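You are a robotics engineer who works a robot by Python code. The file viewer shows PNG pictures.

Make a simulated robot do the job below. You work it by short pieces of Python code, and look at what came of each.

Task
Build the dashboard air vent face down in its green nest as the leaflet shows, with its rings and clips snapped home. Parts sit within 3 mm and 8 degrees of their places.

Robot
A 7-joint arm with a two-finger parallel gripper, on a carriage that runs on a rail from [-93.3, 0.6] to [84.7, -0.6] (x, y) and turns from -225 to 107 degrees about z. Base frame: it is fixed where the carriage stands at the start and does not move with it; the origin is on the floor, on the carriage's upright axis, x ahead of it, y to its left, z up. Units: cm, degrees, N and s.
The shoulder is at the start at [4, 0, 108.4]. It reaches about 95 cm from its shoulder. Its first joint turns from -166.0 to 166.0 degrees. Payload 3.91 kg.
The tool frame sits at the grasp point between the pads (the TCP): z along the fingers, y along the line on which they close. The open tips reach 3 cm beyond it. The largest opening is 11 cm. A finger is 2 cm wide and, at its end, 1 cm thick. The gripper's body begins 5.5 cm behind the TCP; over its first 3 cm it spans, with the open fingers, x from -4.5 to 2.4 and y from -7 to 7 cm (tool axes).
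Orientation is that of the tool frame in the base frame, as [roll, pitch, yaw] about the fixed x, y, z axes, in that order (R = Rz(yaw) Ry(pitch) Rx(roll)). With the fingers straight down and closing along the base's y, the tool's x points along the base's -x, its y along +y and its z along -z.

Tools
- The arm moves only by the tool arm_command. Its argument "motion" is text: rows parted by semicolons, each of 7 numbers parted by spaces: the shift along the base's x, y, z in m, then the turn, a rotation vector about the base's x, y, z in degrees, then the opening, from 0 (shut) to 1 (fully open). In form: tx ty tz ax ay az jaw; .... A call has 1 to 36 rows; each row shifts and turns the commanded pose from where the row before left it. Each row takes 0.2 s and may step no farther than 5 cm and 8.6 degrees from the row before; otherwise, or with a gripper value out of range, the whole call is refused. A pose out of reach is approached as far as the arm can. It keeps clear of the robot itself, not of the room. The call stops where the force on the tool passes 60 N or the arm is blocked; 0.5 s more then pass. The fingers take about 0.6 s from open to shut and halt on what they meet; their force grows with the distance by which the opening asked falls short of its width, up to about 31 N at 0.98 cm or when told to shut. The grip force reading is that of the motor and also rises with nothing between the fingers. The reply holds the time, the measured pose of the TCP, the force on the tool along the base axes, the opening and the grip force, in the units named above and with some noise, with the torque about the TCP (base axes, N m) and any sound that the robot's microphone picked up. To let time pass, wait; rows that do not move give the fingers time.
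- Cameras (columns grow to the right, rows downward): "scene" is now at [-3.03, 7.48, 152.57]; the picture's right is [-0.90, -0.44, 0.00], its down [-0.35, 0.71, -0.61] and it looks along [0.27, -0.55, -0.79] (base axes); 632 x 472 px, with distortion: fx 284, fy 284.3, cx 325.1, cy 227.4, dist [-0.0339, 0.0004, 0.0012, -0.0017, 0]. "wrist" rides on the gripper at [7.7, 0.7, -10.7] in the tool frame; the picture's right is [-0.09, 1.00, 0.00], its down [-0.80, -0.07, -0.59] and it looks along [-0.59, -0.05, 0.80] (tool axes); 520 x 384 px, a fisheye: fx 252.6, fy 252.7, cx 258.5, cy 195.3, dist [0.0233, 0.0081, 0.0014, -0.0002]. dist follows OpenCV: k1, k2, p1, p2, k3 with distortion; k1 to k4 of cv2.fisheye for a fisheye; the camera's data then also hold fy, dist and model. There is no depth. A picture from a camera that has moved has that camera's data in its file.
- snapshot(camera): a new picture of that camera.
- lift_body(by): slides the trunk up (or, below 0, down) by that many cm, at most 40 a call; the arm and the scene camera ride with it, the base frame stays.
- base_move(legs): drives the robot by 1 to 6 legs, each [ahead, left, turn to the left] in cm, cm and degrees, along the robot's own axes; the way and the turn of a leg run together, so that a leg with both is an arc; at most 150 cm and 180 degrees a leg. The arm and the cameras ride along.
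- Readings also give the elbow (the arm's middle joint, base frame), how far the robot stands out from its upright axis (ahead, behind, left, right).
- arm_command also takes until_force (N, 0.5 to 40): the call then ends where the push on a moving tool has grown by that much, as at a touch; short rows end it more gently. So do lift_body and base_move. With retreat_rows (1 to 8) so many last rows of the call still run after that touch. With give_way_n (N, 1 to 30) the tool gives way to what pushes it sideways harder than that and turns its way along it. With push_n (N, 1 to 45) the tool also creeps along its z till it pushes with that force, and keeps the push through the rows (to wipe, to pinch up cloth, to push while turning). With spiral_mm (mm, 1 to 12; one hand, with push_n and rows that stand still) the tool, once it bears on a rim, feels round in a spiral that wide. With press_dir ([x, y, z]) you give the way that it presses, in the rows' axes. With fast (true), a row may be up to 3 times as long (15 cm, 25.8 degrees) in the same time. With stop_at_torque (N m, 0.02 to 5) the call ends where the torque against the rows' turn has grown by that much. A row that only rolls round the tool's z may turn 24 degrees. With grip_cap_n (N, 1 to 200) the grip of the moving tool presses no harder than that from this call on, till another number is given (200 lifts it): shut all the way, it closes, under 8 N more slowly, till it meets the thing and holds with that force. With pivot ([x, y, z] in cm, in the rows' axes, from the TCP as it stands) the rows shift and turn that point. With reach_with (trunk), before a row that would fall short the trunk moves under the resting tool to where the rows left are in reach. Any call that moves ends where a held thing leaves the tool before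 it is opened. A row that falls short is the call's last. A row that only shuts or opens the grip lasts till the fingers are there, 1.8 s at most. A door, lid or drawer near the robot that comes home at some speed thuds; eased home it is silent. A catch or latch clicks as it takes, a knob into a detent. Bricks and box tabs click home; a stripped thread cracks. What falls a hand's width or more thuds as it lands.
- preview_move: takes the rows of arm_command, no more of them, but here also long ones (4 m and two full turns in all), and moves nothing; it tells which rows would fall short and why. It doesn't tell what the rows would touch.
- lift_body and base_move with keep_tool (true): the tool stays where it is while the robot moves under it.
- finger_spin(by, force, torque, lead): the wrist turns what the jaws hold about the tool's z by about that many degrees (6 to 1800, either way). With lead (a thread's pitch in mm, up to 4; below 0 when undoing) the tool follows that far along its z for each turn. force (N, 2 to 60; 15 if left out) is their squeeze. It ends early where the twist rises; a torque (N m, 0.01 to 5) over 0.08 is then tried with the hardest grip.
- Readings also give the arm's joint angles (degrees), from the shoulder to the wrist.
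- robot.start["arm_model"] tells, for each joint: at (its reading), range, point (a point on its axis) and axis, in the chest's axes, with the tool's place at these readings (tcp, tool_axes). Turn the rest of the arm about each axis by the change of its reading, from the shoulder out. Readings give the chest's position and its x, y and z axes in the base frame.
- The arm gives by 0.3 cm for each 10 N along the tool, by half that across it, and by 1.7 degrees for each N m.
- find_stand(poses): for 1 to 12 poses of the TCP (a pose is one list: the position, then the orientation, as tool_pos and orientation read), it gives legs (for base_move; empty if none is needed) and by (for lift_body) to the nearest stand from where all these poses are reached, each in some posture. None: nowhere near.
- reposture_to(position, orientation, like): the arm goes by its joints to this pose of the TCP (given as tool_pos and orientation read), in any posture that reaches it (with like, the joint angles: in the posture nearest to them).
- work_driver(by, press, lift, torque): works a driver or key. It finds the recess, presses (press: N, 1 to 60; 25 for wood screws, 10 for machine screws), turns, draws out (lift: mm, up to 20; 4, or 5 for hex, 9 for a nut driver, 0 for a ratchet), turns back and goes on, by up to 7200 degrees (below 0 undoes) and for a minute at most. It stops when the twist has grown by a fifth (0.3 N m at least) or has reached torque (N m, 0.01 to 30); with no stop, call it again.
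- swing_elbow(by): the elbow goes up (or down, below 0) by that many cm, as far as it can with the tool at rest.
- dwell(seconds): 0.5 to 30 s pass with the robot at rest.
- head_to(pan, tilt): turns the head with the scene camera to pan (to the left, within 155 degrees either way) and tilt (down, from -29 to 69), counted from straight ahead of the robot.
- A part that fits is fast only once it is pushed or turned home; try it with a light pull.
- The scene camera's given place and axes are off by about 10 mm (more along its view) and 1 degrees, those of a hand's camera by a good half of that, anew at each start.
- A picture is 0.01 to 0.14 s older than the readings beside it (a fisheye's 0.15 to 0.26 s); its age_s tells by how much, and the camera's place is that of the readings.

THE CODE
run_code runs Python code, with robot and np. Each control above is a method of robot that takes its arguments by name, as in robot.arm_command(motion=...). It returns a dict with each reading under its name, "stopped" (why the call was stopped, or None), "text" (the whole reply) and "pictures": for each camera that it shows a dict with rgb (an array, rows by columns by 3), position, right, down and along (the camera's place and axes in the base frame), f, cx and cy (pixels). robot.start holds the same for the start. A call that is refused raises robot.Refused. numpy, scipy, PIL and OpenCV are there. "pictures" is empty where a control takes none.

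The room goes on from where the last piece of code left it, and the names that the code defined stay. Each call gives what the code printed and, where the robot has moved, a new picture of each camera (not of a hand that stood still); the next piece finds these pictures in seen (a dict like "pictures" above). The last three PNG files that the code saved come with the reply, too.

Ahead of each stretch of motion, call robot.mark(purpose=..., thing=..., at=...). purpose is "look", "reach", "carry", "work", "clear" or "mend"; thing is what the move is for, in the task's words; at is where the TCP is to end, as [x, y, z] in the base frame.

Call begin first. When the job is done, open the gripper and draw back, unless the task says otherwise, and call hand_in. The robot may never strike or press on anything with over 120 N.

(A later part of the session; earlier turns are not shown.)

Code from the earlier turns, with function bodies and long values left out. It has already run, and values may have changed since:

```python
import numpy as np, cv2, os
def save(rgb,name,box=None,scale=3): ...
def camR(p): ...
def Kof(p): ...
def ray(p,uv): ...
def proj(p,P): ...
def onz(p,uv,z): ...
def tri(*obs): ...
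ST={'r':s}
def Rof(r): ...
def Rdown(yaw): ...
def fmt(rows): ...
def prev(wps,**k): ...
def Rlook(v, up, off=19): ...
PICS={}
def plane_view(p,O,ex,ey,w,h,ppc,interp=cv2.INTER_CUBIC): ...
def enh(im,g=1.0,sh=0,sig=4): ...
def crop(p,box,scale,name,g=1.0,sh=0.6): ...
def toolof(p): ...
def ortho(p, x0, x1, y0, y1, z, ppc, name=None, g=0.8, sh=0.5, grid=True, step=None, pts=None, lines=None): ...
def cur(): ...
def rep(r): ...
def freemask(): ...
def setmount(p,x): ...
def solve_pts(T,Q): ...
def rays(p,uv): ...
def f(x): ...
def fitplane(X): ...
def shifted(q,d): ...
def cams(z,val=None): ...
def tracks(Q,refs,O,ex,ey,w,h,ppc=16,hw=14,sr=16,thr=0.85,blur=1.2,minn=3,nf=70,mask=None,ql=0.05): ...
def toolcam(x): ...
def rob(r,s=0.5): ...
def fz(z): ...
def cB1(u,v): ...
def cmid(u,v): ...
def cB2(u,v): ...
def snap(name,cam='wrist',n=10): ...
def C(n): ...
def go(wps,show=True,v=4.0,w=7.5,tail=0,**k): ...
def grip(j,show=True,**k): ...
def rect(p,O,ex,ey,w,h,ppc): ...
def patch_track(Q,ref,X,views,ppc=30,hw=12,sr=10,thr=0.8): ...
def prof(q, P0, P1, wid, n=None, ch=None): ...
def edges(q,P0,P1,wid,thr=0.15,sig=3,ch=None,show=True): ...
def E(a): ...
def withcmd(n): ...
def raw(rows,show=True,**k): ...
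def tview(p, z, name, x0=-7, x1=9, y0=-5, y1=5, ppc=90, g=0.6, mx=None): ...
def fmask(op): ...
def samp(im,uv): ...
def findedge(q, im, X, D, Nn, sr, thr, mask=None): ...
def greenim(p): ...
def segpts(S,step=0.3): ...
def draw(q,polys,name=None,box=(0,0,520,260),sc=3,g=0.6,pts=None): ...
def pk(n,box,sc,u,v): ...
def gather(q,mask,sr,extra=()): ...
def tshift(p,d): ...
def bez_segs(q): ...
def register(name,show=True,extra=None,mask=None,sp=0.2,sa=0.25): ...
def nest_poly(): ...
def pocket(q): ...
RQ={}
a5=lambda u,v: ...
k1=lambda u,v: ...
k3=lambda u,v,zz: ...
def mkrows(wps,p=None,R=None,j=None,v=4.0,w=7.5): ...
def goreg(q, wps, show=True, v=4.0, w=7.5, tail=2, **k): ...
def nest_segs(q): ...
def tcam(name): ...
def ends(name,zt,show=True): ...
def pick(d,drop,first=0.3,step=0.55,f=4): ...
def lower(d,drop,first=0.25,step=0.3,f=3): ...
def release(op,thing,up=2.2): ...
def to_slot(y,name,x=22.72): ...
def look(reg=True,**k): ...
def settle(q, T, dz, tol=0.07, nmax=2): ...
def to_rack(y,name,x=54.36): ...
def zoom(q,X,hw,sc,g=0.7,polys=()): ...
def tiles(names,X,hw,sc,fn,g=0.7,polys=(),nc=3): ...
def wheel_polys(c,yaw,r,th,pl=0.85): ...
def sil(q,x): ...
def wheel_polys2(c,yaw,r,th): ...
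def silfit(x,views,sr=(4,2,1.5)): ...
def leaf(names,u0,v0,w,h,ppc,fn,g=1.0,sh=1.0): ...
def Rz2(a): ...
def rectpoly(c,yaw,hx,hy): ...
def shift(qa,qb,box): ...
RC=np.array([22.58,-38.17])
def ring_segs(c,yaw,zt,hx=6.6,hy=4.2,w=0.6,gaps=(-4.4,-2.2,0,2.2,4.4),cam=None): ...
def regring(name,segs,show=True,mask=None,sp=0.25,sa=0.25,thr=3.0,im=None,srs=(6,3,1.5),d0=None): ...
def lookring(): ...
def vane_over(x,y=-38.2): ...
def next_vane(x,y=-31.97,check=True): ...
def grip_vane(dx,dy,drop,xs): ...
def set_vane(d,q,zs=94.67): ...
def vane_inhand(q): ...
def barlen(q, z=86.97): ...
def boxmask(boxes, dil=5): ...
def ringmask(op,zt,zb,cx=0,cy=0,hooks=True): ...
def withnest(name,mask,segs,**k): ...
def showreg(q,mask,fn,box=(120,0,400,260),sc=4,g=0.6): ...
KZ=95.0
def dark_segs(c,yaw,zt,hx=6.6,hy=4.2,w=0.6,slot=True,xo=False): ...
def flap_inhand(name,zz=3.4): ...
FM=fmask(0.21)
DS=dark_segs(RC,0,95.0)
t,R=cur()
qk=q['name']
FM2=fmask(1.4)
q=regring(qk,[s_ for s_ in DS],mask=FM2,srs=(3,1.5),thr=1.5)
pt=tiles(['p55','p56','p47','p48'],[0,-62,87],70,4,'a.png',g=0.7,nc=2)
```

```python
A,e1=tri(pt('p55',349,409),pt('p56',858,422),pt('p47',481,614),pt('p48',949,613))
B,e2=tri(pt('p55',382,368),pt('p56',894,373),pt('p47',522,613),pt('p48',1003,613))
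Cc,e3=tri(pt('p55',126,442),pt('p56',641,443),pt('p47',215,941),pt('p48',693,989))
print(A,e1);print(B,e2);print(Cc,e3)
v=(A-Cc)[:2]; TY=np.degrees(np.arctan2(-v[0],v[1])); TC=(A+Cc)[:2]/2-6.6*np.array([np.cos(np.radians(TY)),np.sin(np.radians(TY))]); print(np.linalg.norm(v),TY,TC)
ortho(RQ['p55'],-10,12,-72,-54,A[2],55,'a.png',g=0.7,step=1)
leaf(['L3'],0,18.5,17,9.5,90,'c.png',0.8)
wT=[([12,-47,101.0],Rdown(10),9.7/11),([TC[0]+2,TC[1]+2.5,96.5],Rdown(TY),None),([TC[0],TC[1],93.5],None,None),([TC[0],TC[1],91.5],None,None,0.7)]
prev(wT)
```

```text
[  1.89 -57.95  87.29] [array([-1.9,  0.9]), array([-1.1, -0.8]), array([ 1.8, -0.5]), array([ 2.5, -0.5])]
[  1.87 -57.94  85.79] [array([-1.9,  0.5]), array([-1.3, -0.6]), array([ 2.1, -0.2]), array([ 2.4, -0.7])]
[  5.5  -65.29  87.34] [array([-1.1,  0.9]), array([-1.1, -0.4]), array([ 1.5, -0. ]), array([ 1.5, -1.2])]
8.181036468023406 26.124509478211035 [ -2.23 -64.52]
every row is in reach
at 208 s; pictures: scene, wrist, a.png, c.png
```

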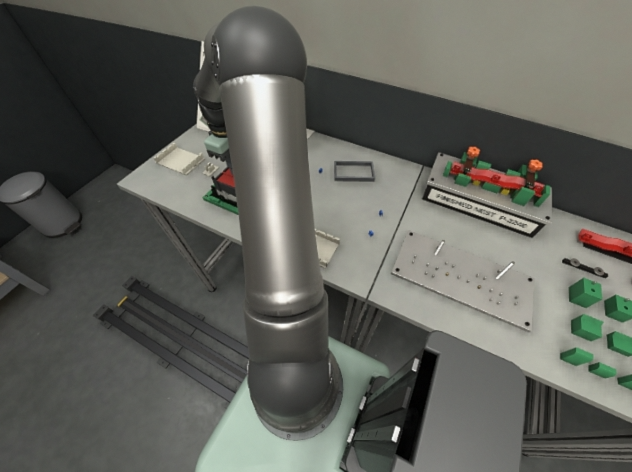

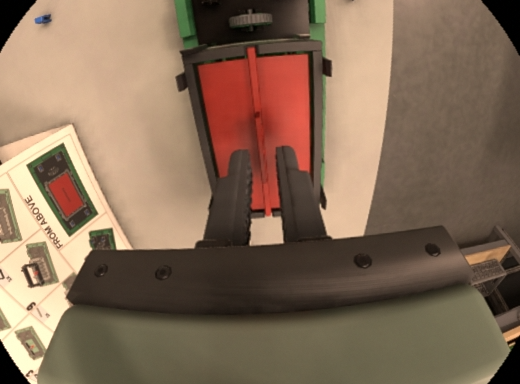

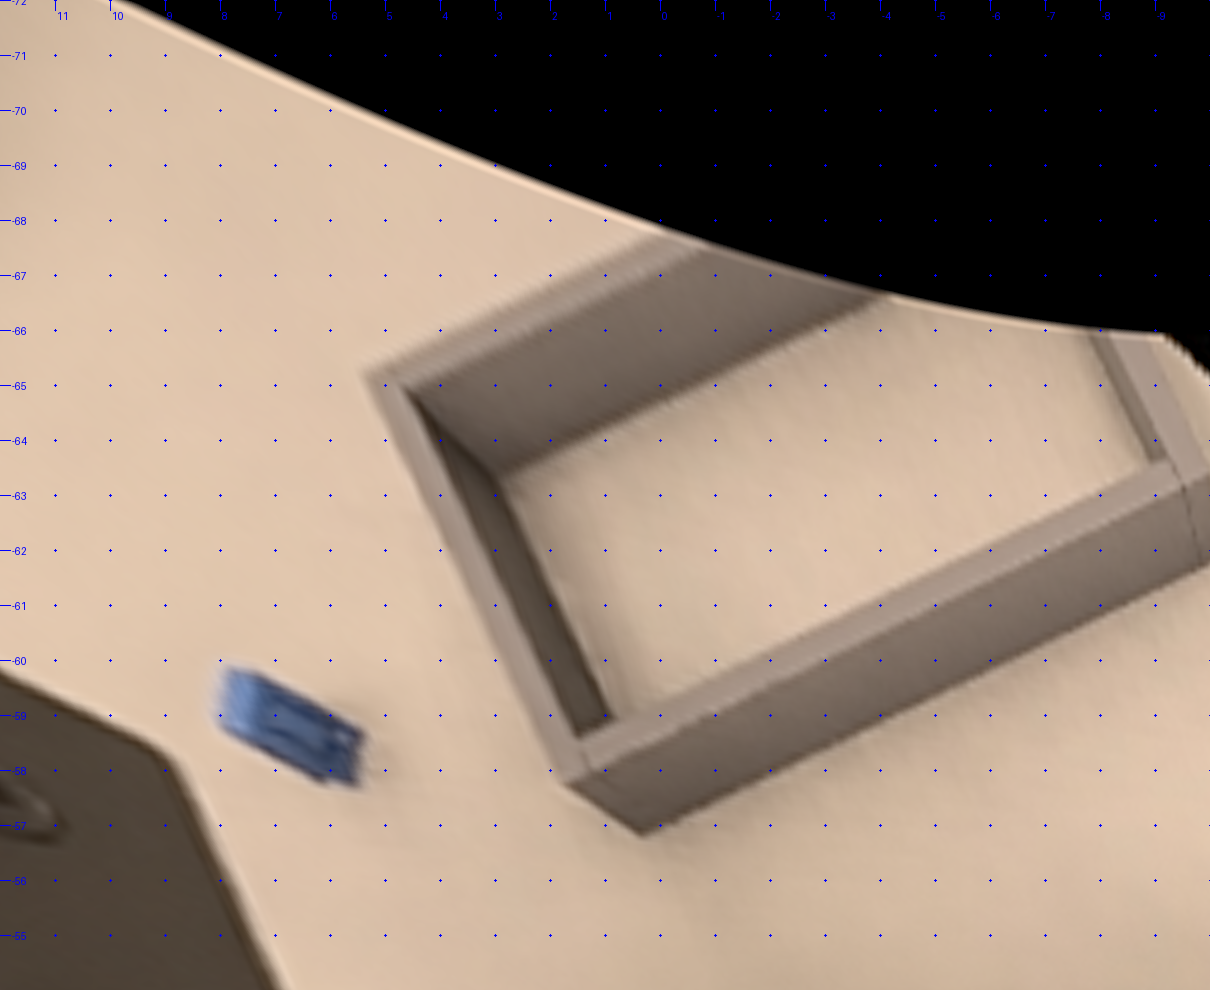

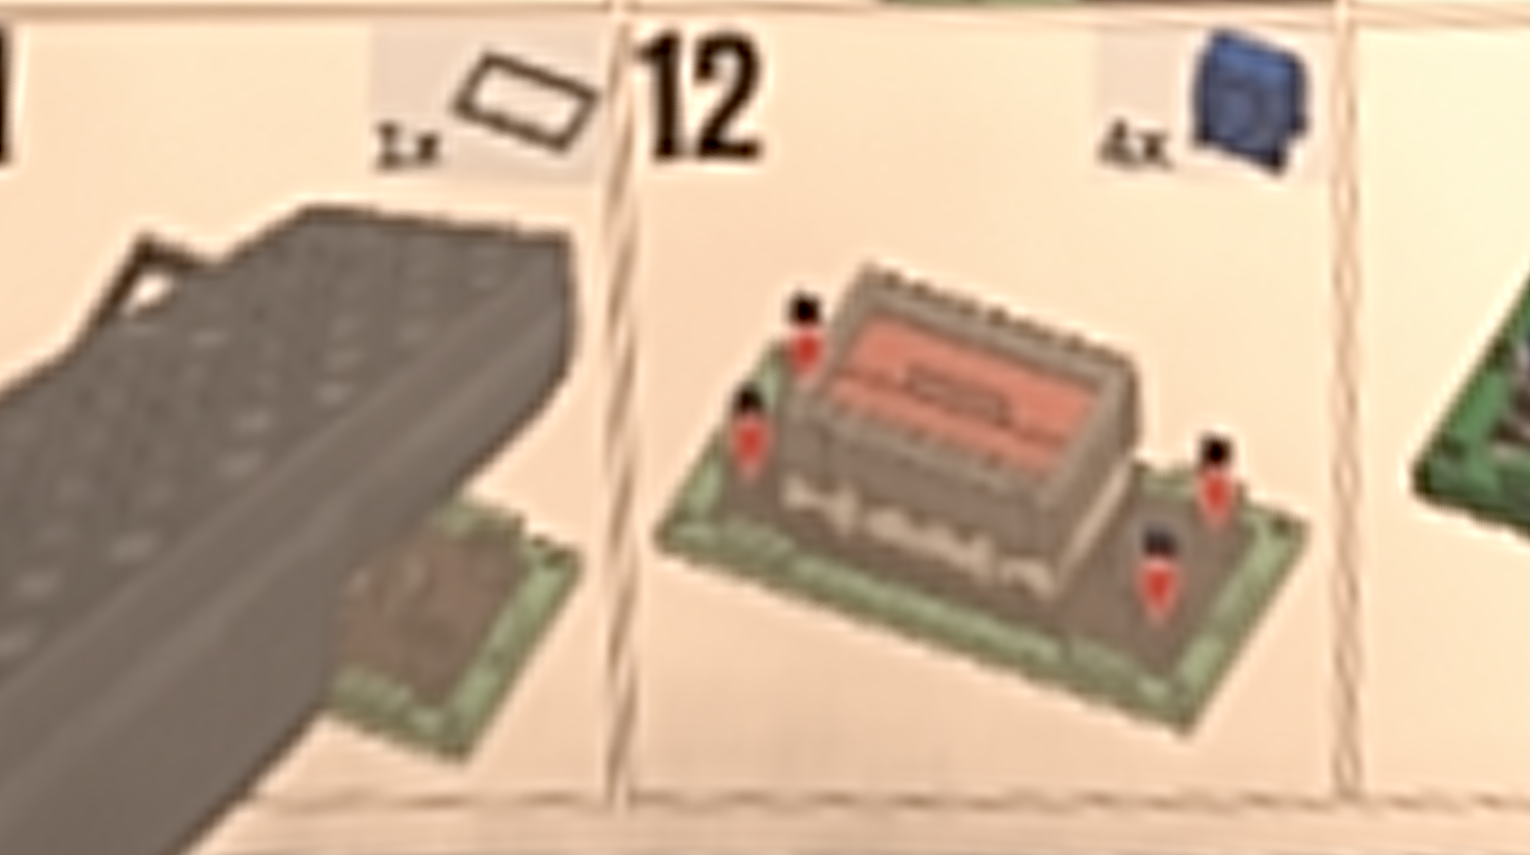

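```python
TC=np.array([-2.3,-64.55]); TY=25.3
robot.mark(purpose='reach',thing='top ring',at=[TC[0],TC[1],89.3])
go([([12,-48,101.0],Rdown(10),9.7/11),([TC[0]+2,TC[1]+2.5,96.0],Rdown(TY),None),([TC[0],TC[1],93.2],None,None),([TC[0],TC[1],91.3],None,None,0.7)],tail=2)
q=look(reg=False); zz=q['tcp'][2]-87.4
qt=tview(PICS[q['name']],zz,'a.png',x0=-8,x1=9,y0=-6,y1=6,ppc=80,g=0.7); print(zz,ST['r']['joint angles'])
for x in (-5,-2,3): edges(qt,[x,-5,-zz],[x,5,-zz],[0.2,0,0],thr=0.15)
for y in (-2,2): edges(qt,[-7.5,y,-zz],[7.5,y,-zz],[0,0.2,0],thr=0.15)
```

```text
t 210.9 TCP [ -2.22 -64.92  91.41] tilt/yaw [ 0.08  0.29 25.21] F [-1.1, -0.3, 0.1] T [-0.01, -0.01, 0.01] open 9.67 grip 0.1 | stopped: None
   > mean force: [-0.52, -0.21, -0.37]
4.0104874106600334 [89.4, 58.2, 25.2, 64.3, -24.3, 62.4, -88.8]
[(-3.88, 1.1), (-3.33, -2.0), (-2.96, 3.0), (2.91, -1.5), (3.87, 7.3), (4.47, 1.6)]
[(-3.85, 1.7), (-3.3, -2.7), (-2.93, 3.6), (2.97, -0.8), (3.15, -1.1), (3.54, -1.9), (3.91, 5.0)]
[(-3.89, -1.0), (-3.25, -2.7), (-2.87, 2.9), (3.0, -1.1), (3.07, -1.0), (3.16, -1.0), (3.22, -1.1), (3.61, -2.3), (4.0, 5.5), (4.59, 2.0)]
[(-6.97, -0.8), (-6.62, -2.7), (-6.52, 2.8), (-5.98, -1.2), (4.78, -3.5), (6.05, 4.4), (6.71, 1.7)]
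[(-6.68, -3.2), (-6.58, 3.2), (-6.04, -2.4), (-5.91, 0.8), (-5.79, 0.8), (4.21, -0.9), (4.72, -3.6), (6.02, 5.0), (6.67, 1.6)]
at 211 s; pictures: scene, wrist, a.png
```

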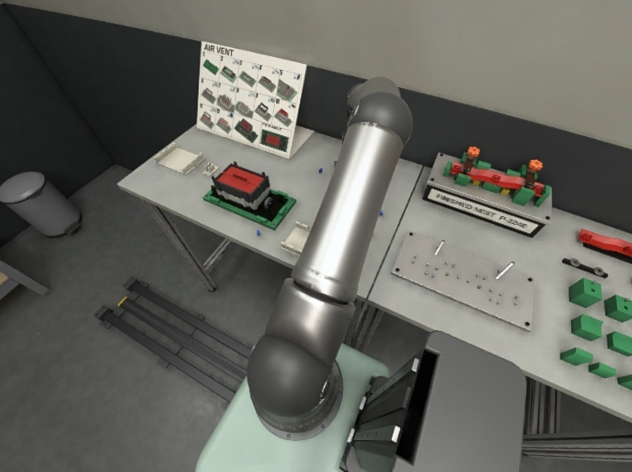

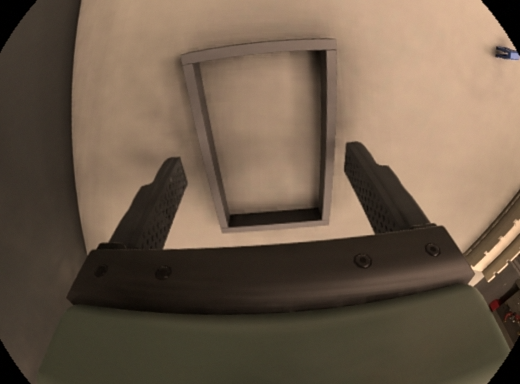

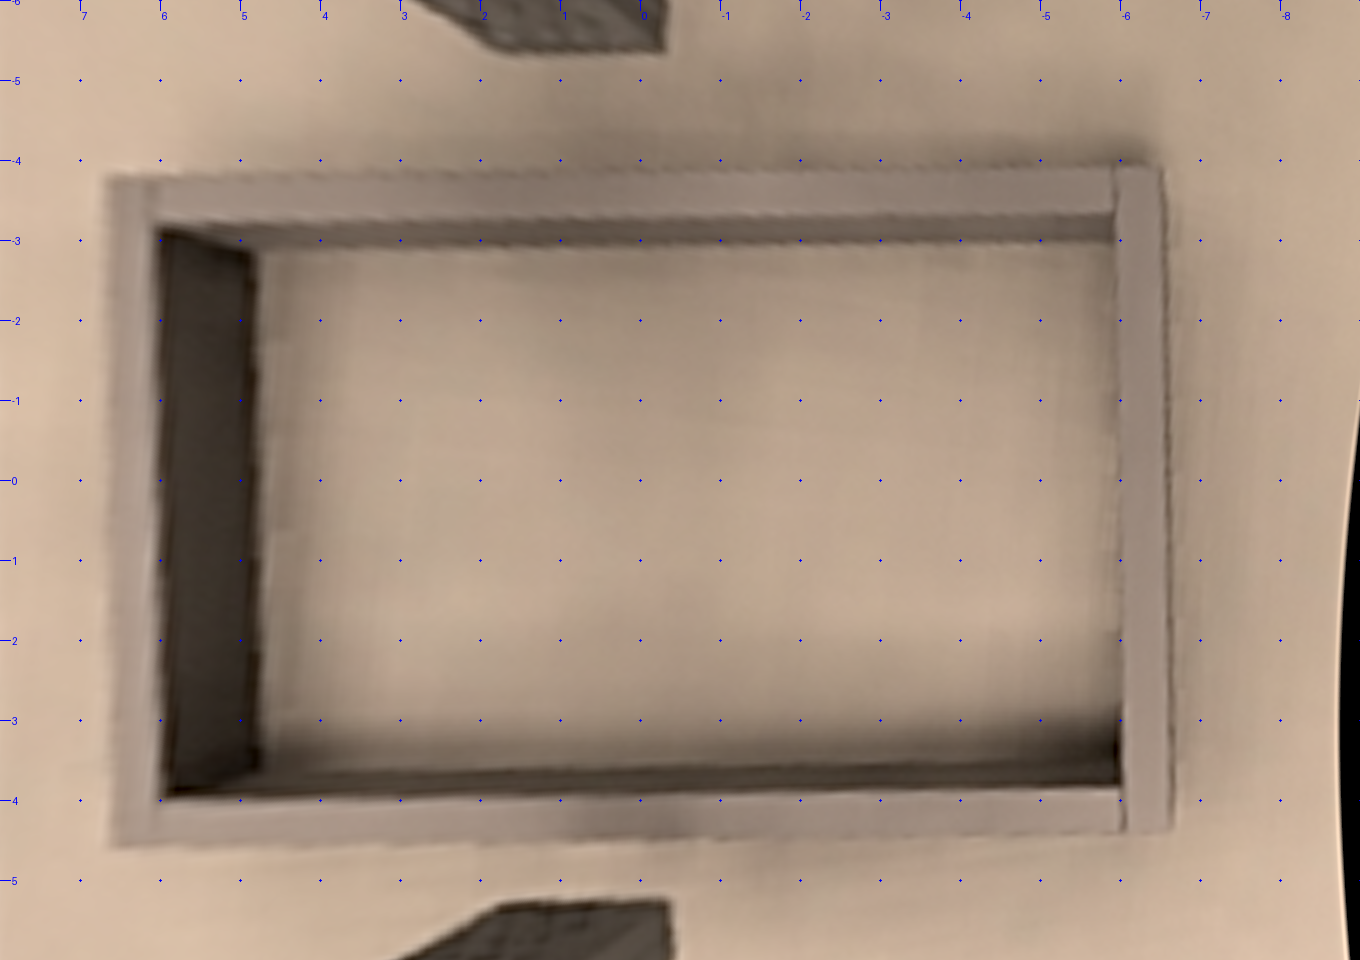

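```python
r=pick([-0.16,0.33,0.4],2.05,step=0.6,f=4)
q=look(reg=False); zz=1.92
qt=tview(PICS[q['name']],zz,'a.png',x0=-8,x1=9,y0=-6,y1=6,ppc=80,g=0.7)
def ring_inhand(name,zz):
    qt=tcam(name)
    for x in (-5,-2,3.5): edges(qt,[x,-4.6,-zz],[x,4.6,-zz],[0.2,0,0],thr=0.2)
    for y in (-2,2): edges(qt,[-7.5,y,-zz],[5.6,y,-zz],[0,0.2,0],thr=0.2)
ring_inhand(q['name'],zz)
```

```text
t 212.2 TCP [ -2.47 -64.36  89.52] tilt/yaw [ 0.12  0.16 25.79] F [0.5, 0.2, -0.9] T [0.05, 0.01, 0.01] open 9.67 grip 0.0 | stopped: None
t 213.2 TCP [ -2.48 -64.38  89.51] tilt/yaw [ 0.05  0.19 25.8 ] F [0.5, 0.1, -0.3] T [-0.03, -0.01, -0.01] open 8.28 grip 31.6 | stopped: None
   > mean force: [-0.12, -0.02, 0.11]
[(-4.16, 1.8), (-3.6, -2.6), (-3.16, 2.7), (2.59, -2.2), (3.54, 7.8)]
[(-4.17, 2.3), (-3.6, -2.0), (-3.15, 4.1), (2.76, -1.0), (2.91, -1.0), (3.18, -2.1), (3.56, 4.6)]
[(-4.19, -2.0), (-3.58, -2.7), (-3.14, 3.6), (2.89, -1.2), (3.22, -1.4), (3.61, 5.7), (4.22, 1.4)]
[(-6.68, -3.2), (-6.59, 3.1), (-6.04, -1.8), (-5.8, 0.9), (3.82, -0.8), (4.45, -3.2)]
[(-6.71, -3.2), (-6.61, 3.9), (-6.07, -3.8), (4.43, -4.0)]
at 213 s; pictures: scene, wrist, a.png
```

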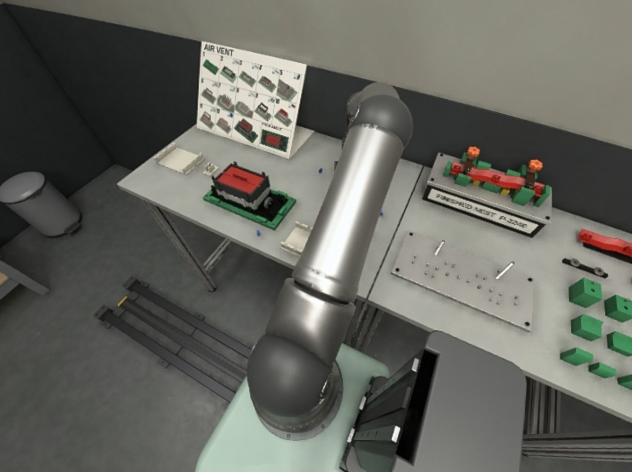

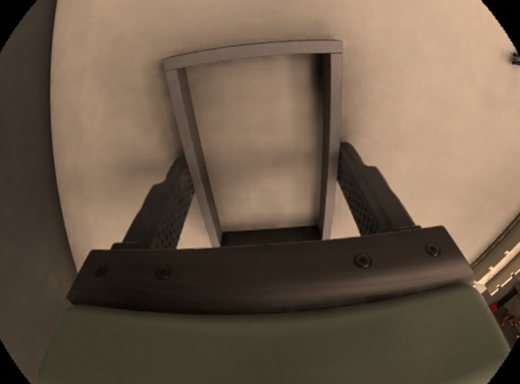

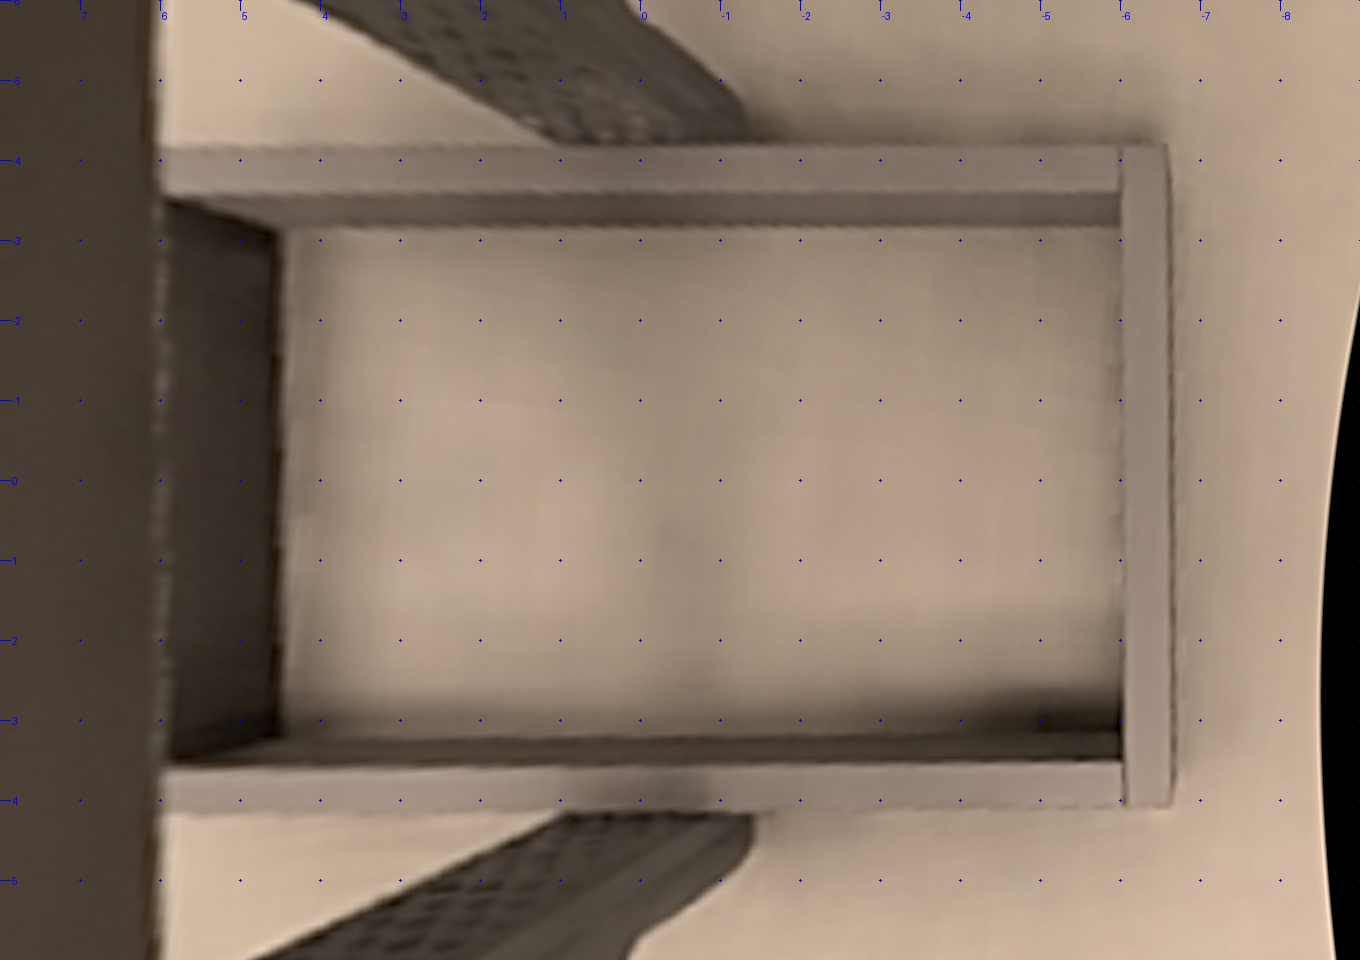

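```python
robot.mark(purpose='carry',thing='top ring',at=[22.6,-38.16,98.5])
t,R=cur()
go([(t+[0,0,2.5],None,None,2.5),(t+[2.5,3,9.0],Rdown(21),None),([10,-50,102.0],Rdown(8),None),([20.8,-39.8,102.2],Rdown(0),None),([22.55,-38.05,101.9],None,None),([22.55,-38.05,100.6],None,None,0.65)],tail=2)
q=look(reg=False); qk=q['name']
TM=ringmask(8.28,1.97,3.47,-0.03,-0.01,hooks=False)
# flap edges as measured in p59
q59=RQ['p59']; 
edges(q59,[15.9,-36,94.75],[17.5,-36,94.75],[0,0.3,0],thr=0.4,ch=[1,-1,0]); edges(q59,[27.5,-37.6,94.75],[29.5,-37.6,94.75],[0,0.15,0],thr=0.4,ch=[1,-1,0])
ortho(q,13.5,31.5,-44,-32,95,75,'b.png',g=0.6,step=1); ring_inhand(qk,1.92)
```

```text
t 216.4 TCP [ 22.59 -38.   100.65] tilt/yaw [-0.18 -0.17  0.03] F [-0.2, 0.8, -0.4] T [-0.01, -0.04, -0.03] open 8.28 grip 31.1 | stopped: None
   > mean force: [0.04, 0.13, -0.3]
[(16.79, 5.8)]
[(28.38, -3.0), (28.46, -3.1)]
[(-4.19, -5.1), (-3.61, -3.0), (-3.17, 3.9), (-3.04, -6.2), (-2.37, 2.9), (-0.01, 1.9), (0.25, -1.9), (2.64, -4.5), (2.88, 5.4), (3.17, -3.8), (3.54, 8.8), (4.11, 5.3)]
[(-4.18, -5.1), (-3.61, -1.6), (-3.16, 4.1), (-3.03, -4.7), (-2.58, -3.1), (-2.36, 5.1), (0.01, 6.2), (0.24, -3.2), (2.67, -4.3), (2.92, 3.7), (3.57, 4.6), (4.13, 6.9)]
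[(-4.17, -5.6), (-3.58, -2.4), (-3.14, 7.9), (2.66, -11.4), (3.22, 2.6), (3.61, 5.4), (4.19, 5.2)]
[(-7.11, 1.7), (-6.92, 1.7), (-6.67, 4.3), (-6.03, -4.5), (2.47, -2.8), (2.75, 3.2), (3.17, 7.2), (4.45, -6.2)]
[(-7.12, -2.2), (-6.95, 3.0), (-6.67, 3.8), (-6.06, -5.0), (2.46, -3.7), (2.72, 3.5), (3.2, 6.3), (4.43, -8.5)]
at 216 s; pictures: scene, wrist, b.png
```

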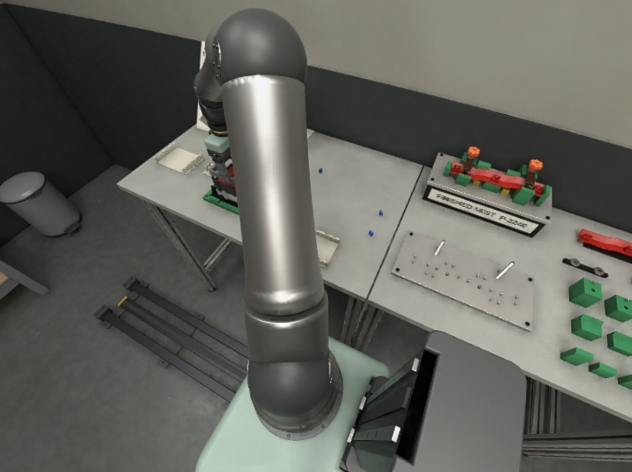

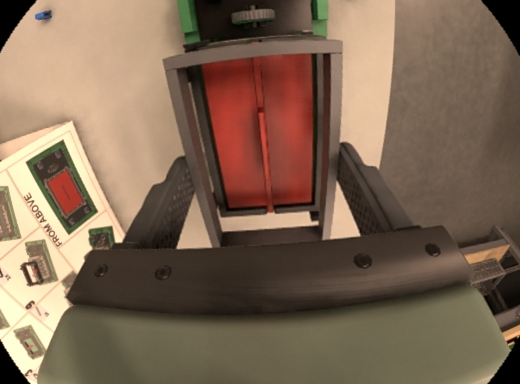

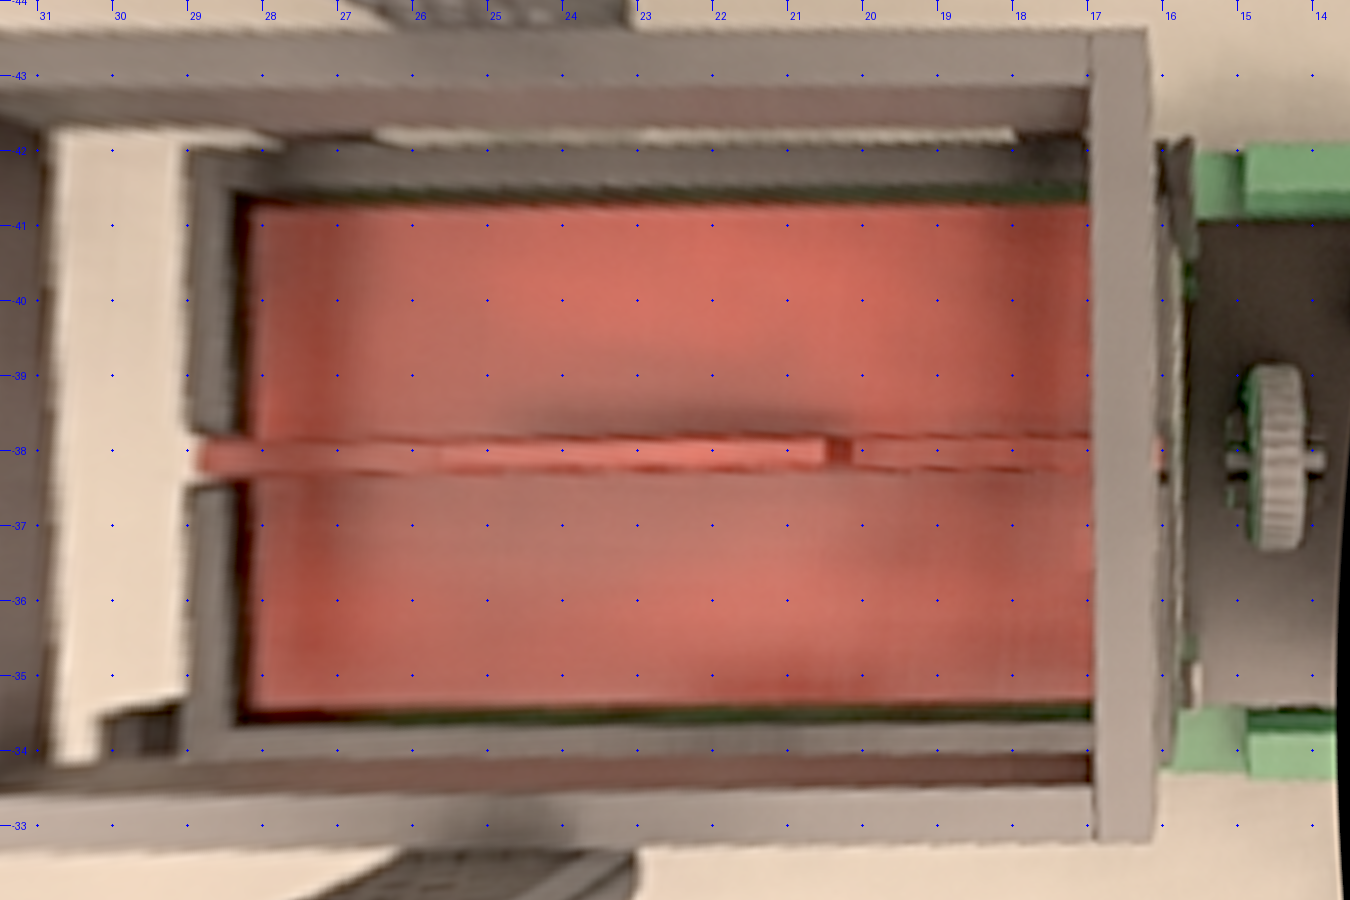

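```python
FS=[(np.array([17.3,-41.55,94.75]),np.array([28,-41.55,94.75]),np.array([0,1.,0])),(np.array([17.3,-34.82,94.75]),np.array([28,-34.82,94.75]),np.array([0,-1.,0]))]
TM2=fmask(8.28); TM2[boxmask([(-6.63,6.57,-4.2,-3.6,1.97,3.47),(-6.63,6.57,3.6,4.2,1.97,3.47),(-6.63,-6.03,-4.2,4.2,1.97,3.47),(5.97,6.57,-4.2,4.2,1.97,3.47)],dil=3)>0]=0
q=regring(qk,DS+FS,mask=TM2,srs=(2.5,1.5,1.5),thr=1.5,d0=[0.03,-0.24,0.15,0,0,-0.35]); showreg(q,TM2,'a.png')
ortho(q,13.5,31.5,-44,-32,95,75,'b.png',g=0.6,step=1)
edges(q,[13.5,-37.6,90.4],[15.5,-37.6,90.4],[0,0.2,0],thr=0.3); edges(q59,[13.5,-37.6,90.4],[15.5,-37.6,90.4],[0,0.2,0],thr=0.3)
```

```text
p62 n 237 d [ 0.11 -0.24  0.02 -0.09  0.06 -0.32] rms 0.18 sd [0.05 0.03 0.02 0.22 0.2  0.08] TCP [ 22.71 -38.24 100.67] yaw -0.29
[(13.84, 6.0), (14.54, -3.8), (14.74, -1.9)]
[(13.84, 5.0), (14.57, -3.8), (14.75, -2.9)]
at 216 s; pictures: a.png, b.png
```

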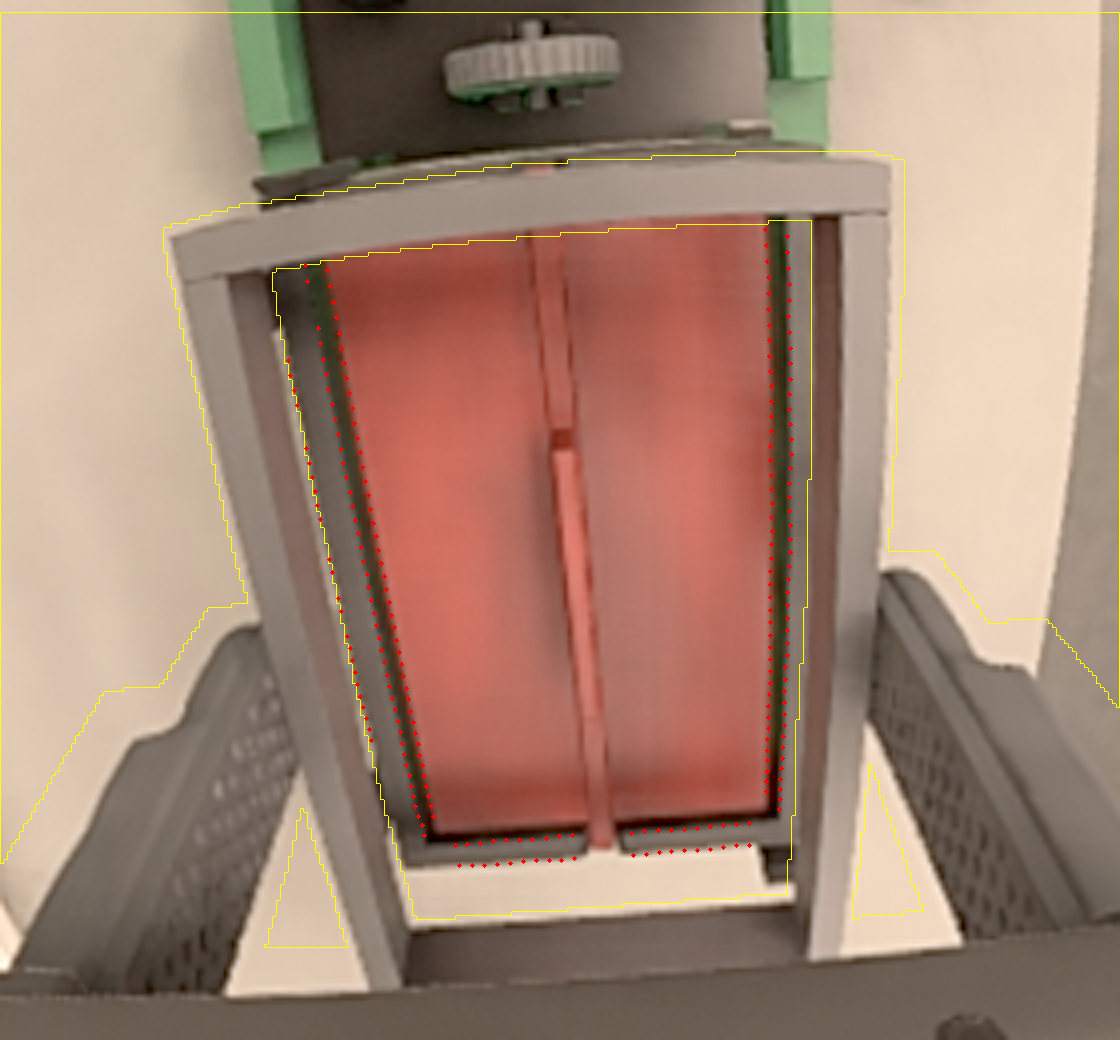

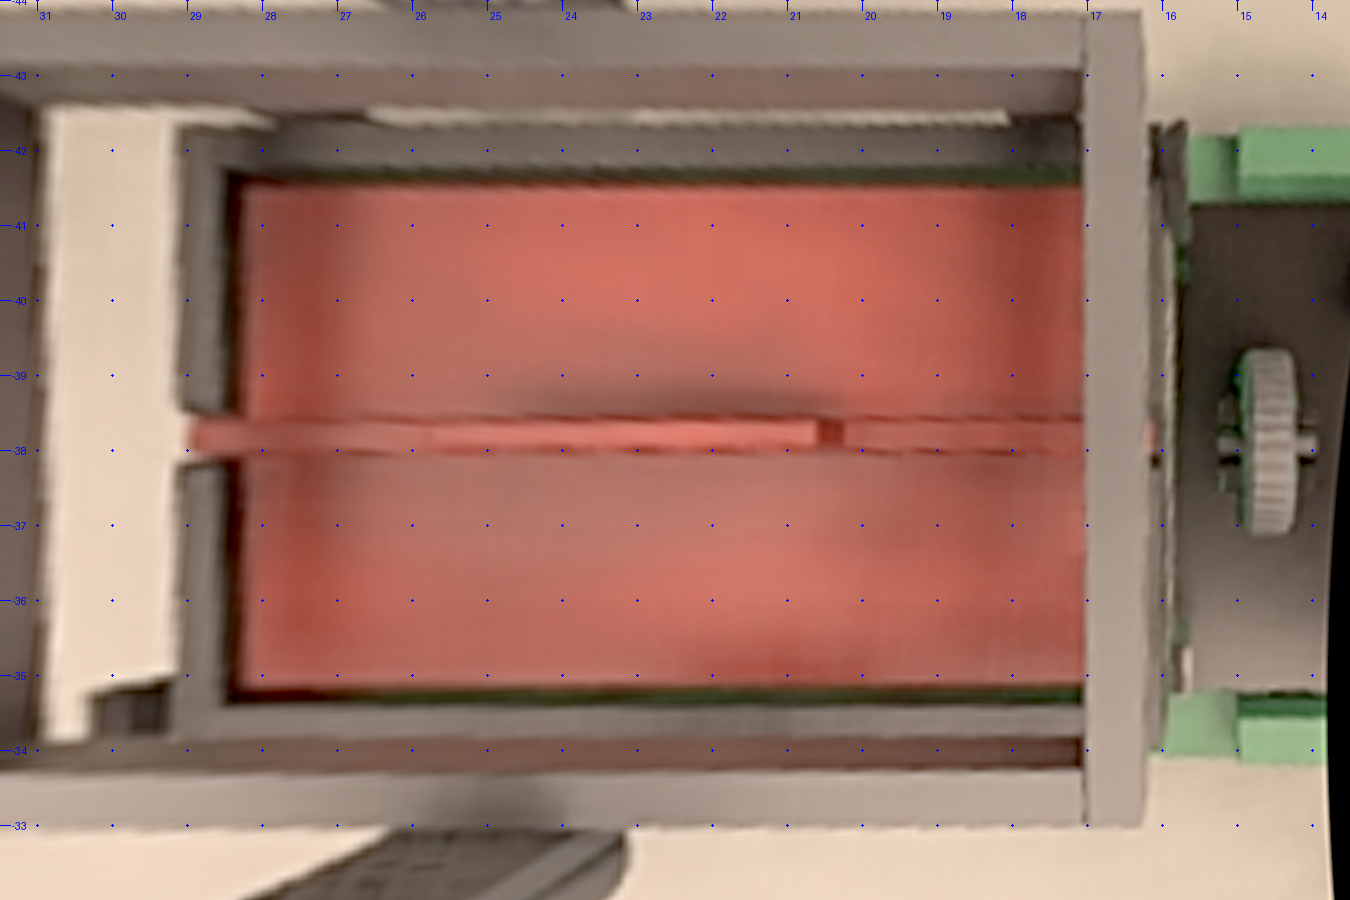

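```python
r=lower([-0.10,0.08],2.55,first=0.25,step=0.35,f=5)
q=look(reg=False); qk=q['name']
q=regring(qk,FS,mask=TM2,srs=(4,1.5),thr=1.5); showreg(q,TM2,'a.png'); ring_inhand(qk,1.92)
```

```text
t 218.9 TCP [ 22.57 -38.11  98.47] tilt/yaw [0.03 0.17 0.05] F [0.9, 0.2, -0.4] T [0.01, 0.16, -0.02] open 8.28 grip 30.7 | stopped: None
   > mean force: [1.0, -0.9, 0.12]
   > a touch in row 9; it went on from row 10
   > heard: snap
p63 n 86 d [ 0.   -0.06  0.23 -0.01  0.11 -0.34] rms 0.13 sd [0.25 0.02 0.03 0.25 0.22 0.11] TCP [ 22.57 -38.16  98.69] yaw -0.29
[(-4.26, -8.0), (-4.15, 3.3), (-3.61, -3.7), (-2.86, 3.1), (-0.16, 2.9), (3.54, 9.8), (4.1, -8.3), (4.22, 12.2)]
[(-4.19, -4.5), (-3.6, -2.4), (-3.14, -2.4), (-2.85, 3.7), (-0.15, 4.8), (2.91, -2.8), (3.56, 5.8), (4.13, 6.9)]
[(-4.18, -5.4), (-3.58, -3.4), (-3.12, -1.5), (-2.83, 1.9), (-0.09, 2.4), (2.95, -2.2), (3.6, 7.1), (4.22, 6.3)]
[(-6.81, 7.0), (-6.63, 2.8), (-6.01, -7.9)]
[(-7.0, -2.2), (-6.84, 4.6), (-6.75, -2.3), (-6.65, 5.4), (-6.06, -8.2), (-5.95, 3.0), (3.98, -2.2)]
at 219 s; pictures: scene, wrist, a.png
```

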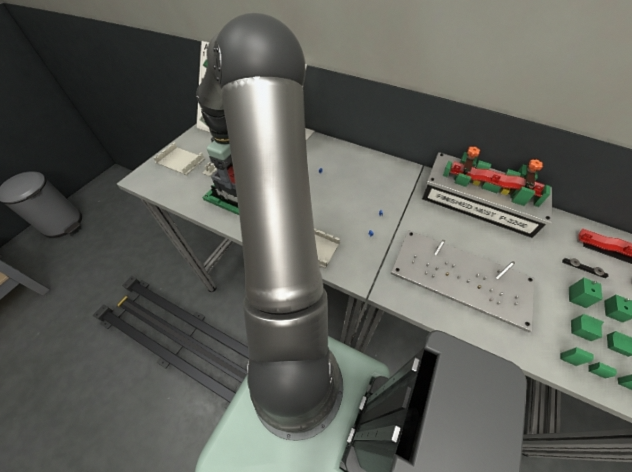

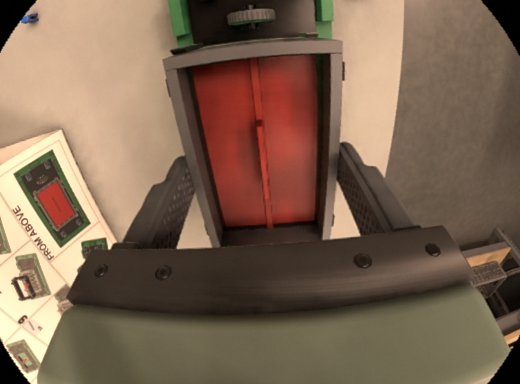

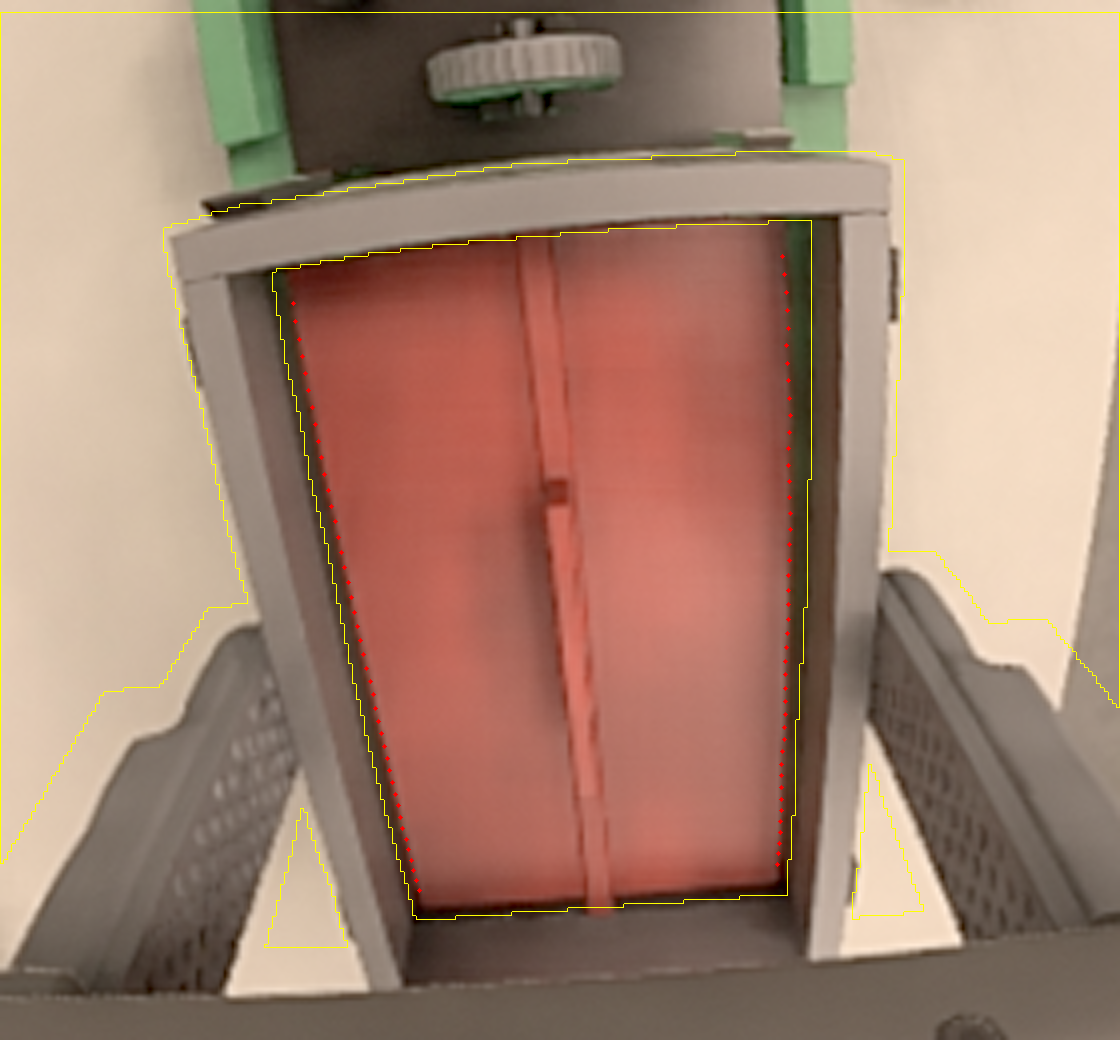

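```python
t,R=cur(); robot.mark(purpose='work',thing='top ring',at=list(t))
r=raw([[0,0,0]]*4,push_n=20)
qa=look(reg=False)
r=raw([[0,0,0.27]]*3+[[0,0,0]]*3)
qb=look(reg=False)
for q_ in (RQ[qk],qa,qb):
    qt=tcam(q_['name']); edges(qt,[-1,-4,-3.75],[-1,4,-3.75],[0.4,0,0],thr=0.4,ch=[1,-1,0]); edges(qt,[3,2,-3.75],[6.5,2,-3.75],[0,0.3,0],thr=0.4,ch=[1,-1,0]); edges(qt,[-3,9,-12.5],[-3,16,-12.5],[0.3,0,0],thr=0.5)
```

```text
t 219.9 TCP [ 22.52 -38.08  98.51] tilt/yaw [0.02 0.03 0.06] F [-0.1, 0.6, 21.1] T [0.21, 0.25, -0.03] open 8.28 grip 31.3 | stopped: None
   > mean force: [-0.42, 0.06, 15.34]
t 221.2 TCP [ 22.51 -38.08  98.51] tilt/yaw [0.02 0.05 0.06] F [-1.4, -1.1, 3.1] T [0.04, 0.11, -0.04] open 8.28 grip 30.8 | stopped: None
   > mean force: [-1.99, -1.32, 2.46]
[(-3.36, 3.4), (-0.23, 3.6), (3.32, -2.3)]
[(5.7, -1.8)]
[(13.34, -5.2)]
[(-3.36, 3.4), (-0.23, 3.5), (3.32, -2.4)]
[(5.69, -1.8)]
[(13.35, -5.2)]
[(-3.36, 3.4), (-0.23, 3.5), (3.32, -2.3)]
[(5.69, -1.8)]
[(13.35, -5.2)]
at 221 s; pictures: scene, wrist
```

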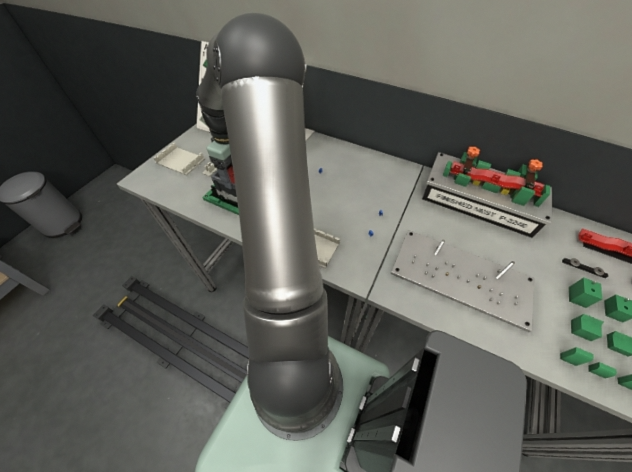

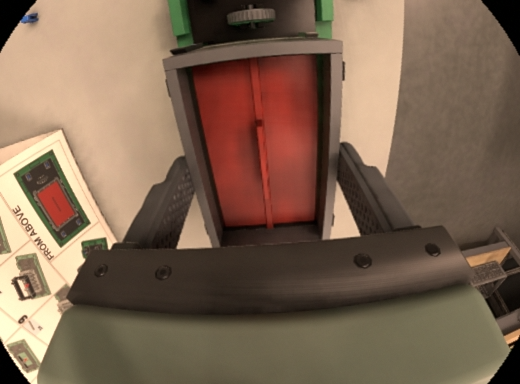

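```python
r=raw([[0,0,0.2]]*2+[[0,0,0]]*3)
qb=look(reg=False)
for q_ in (qb,):
    qt=tcam(q_['name']); edges(qt,[-1,-4,-3.75],[-1,4,-3.75],[0.4,0,0],thr=0.4,ch=[1,-1,0]); edges(qt,[3,2,-3.75],[6.5,2,-3.75],[0,0.3,0],thr=0.4,ch=[1,-1,0]); edges(qt,[-3,9,-12.5],[-3,16,-12.5],[0.3,0,0],thr=0.5)
pt=tiles(['p47','p48','p55','p56','p54','p49'],[8.2,-58.7,86.8],22,10,'a.png',g=0.8)
ptb=tiles(['p55','p56','p60'],[-16,-43,86.8],22,10,'b.png',g=0.8)
ptc=tiles(['p10','p8','p40','p47','p48','p36'],[12.3,-28.5,86.8],22,10,'c.png',g=0.8)
```

```text
t 222.3 TCP [ 22.59 -38.08  98.84] tilt/yaw [-0.14 -0.12  0.1 ] F [-0.9, 0.9, -4.6] T [0.01, -0.02, -0.01] open 8.28 grip 31.0 | stopped: None
   > mean force: [-0.71, -0.31, -4.33]
[(-3.36, 3.5), (-0.23, 3.5), (3.32, -2.5)]
[(5.69, -1.8)]
[(13.22, -5.2)]
at 222 s; pictures: scene, wrist, a.png, b.png, c.png
```

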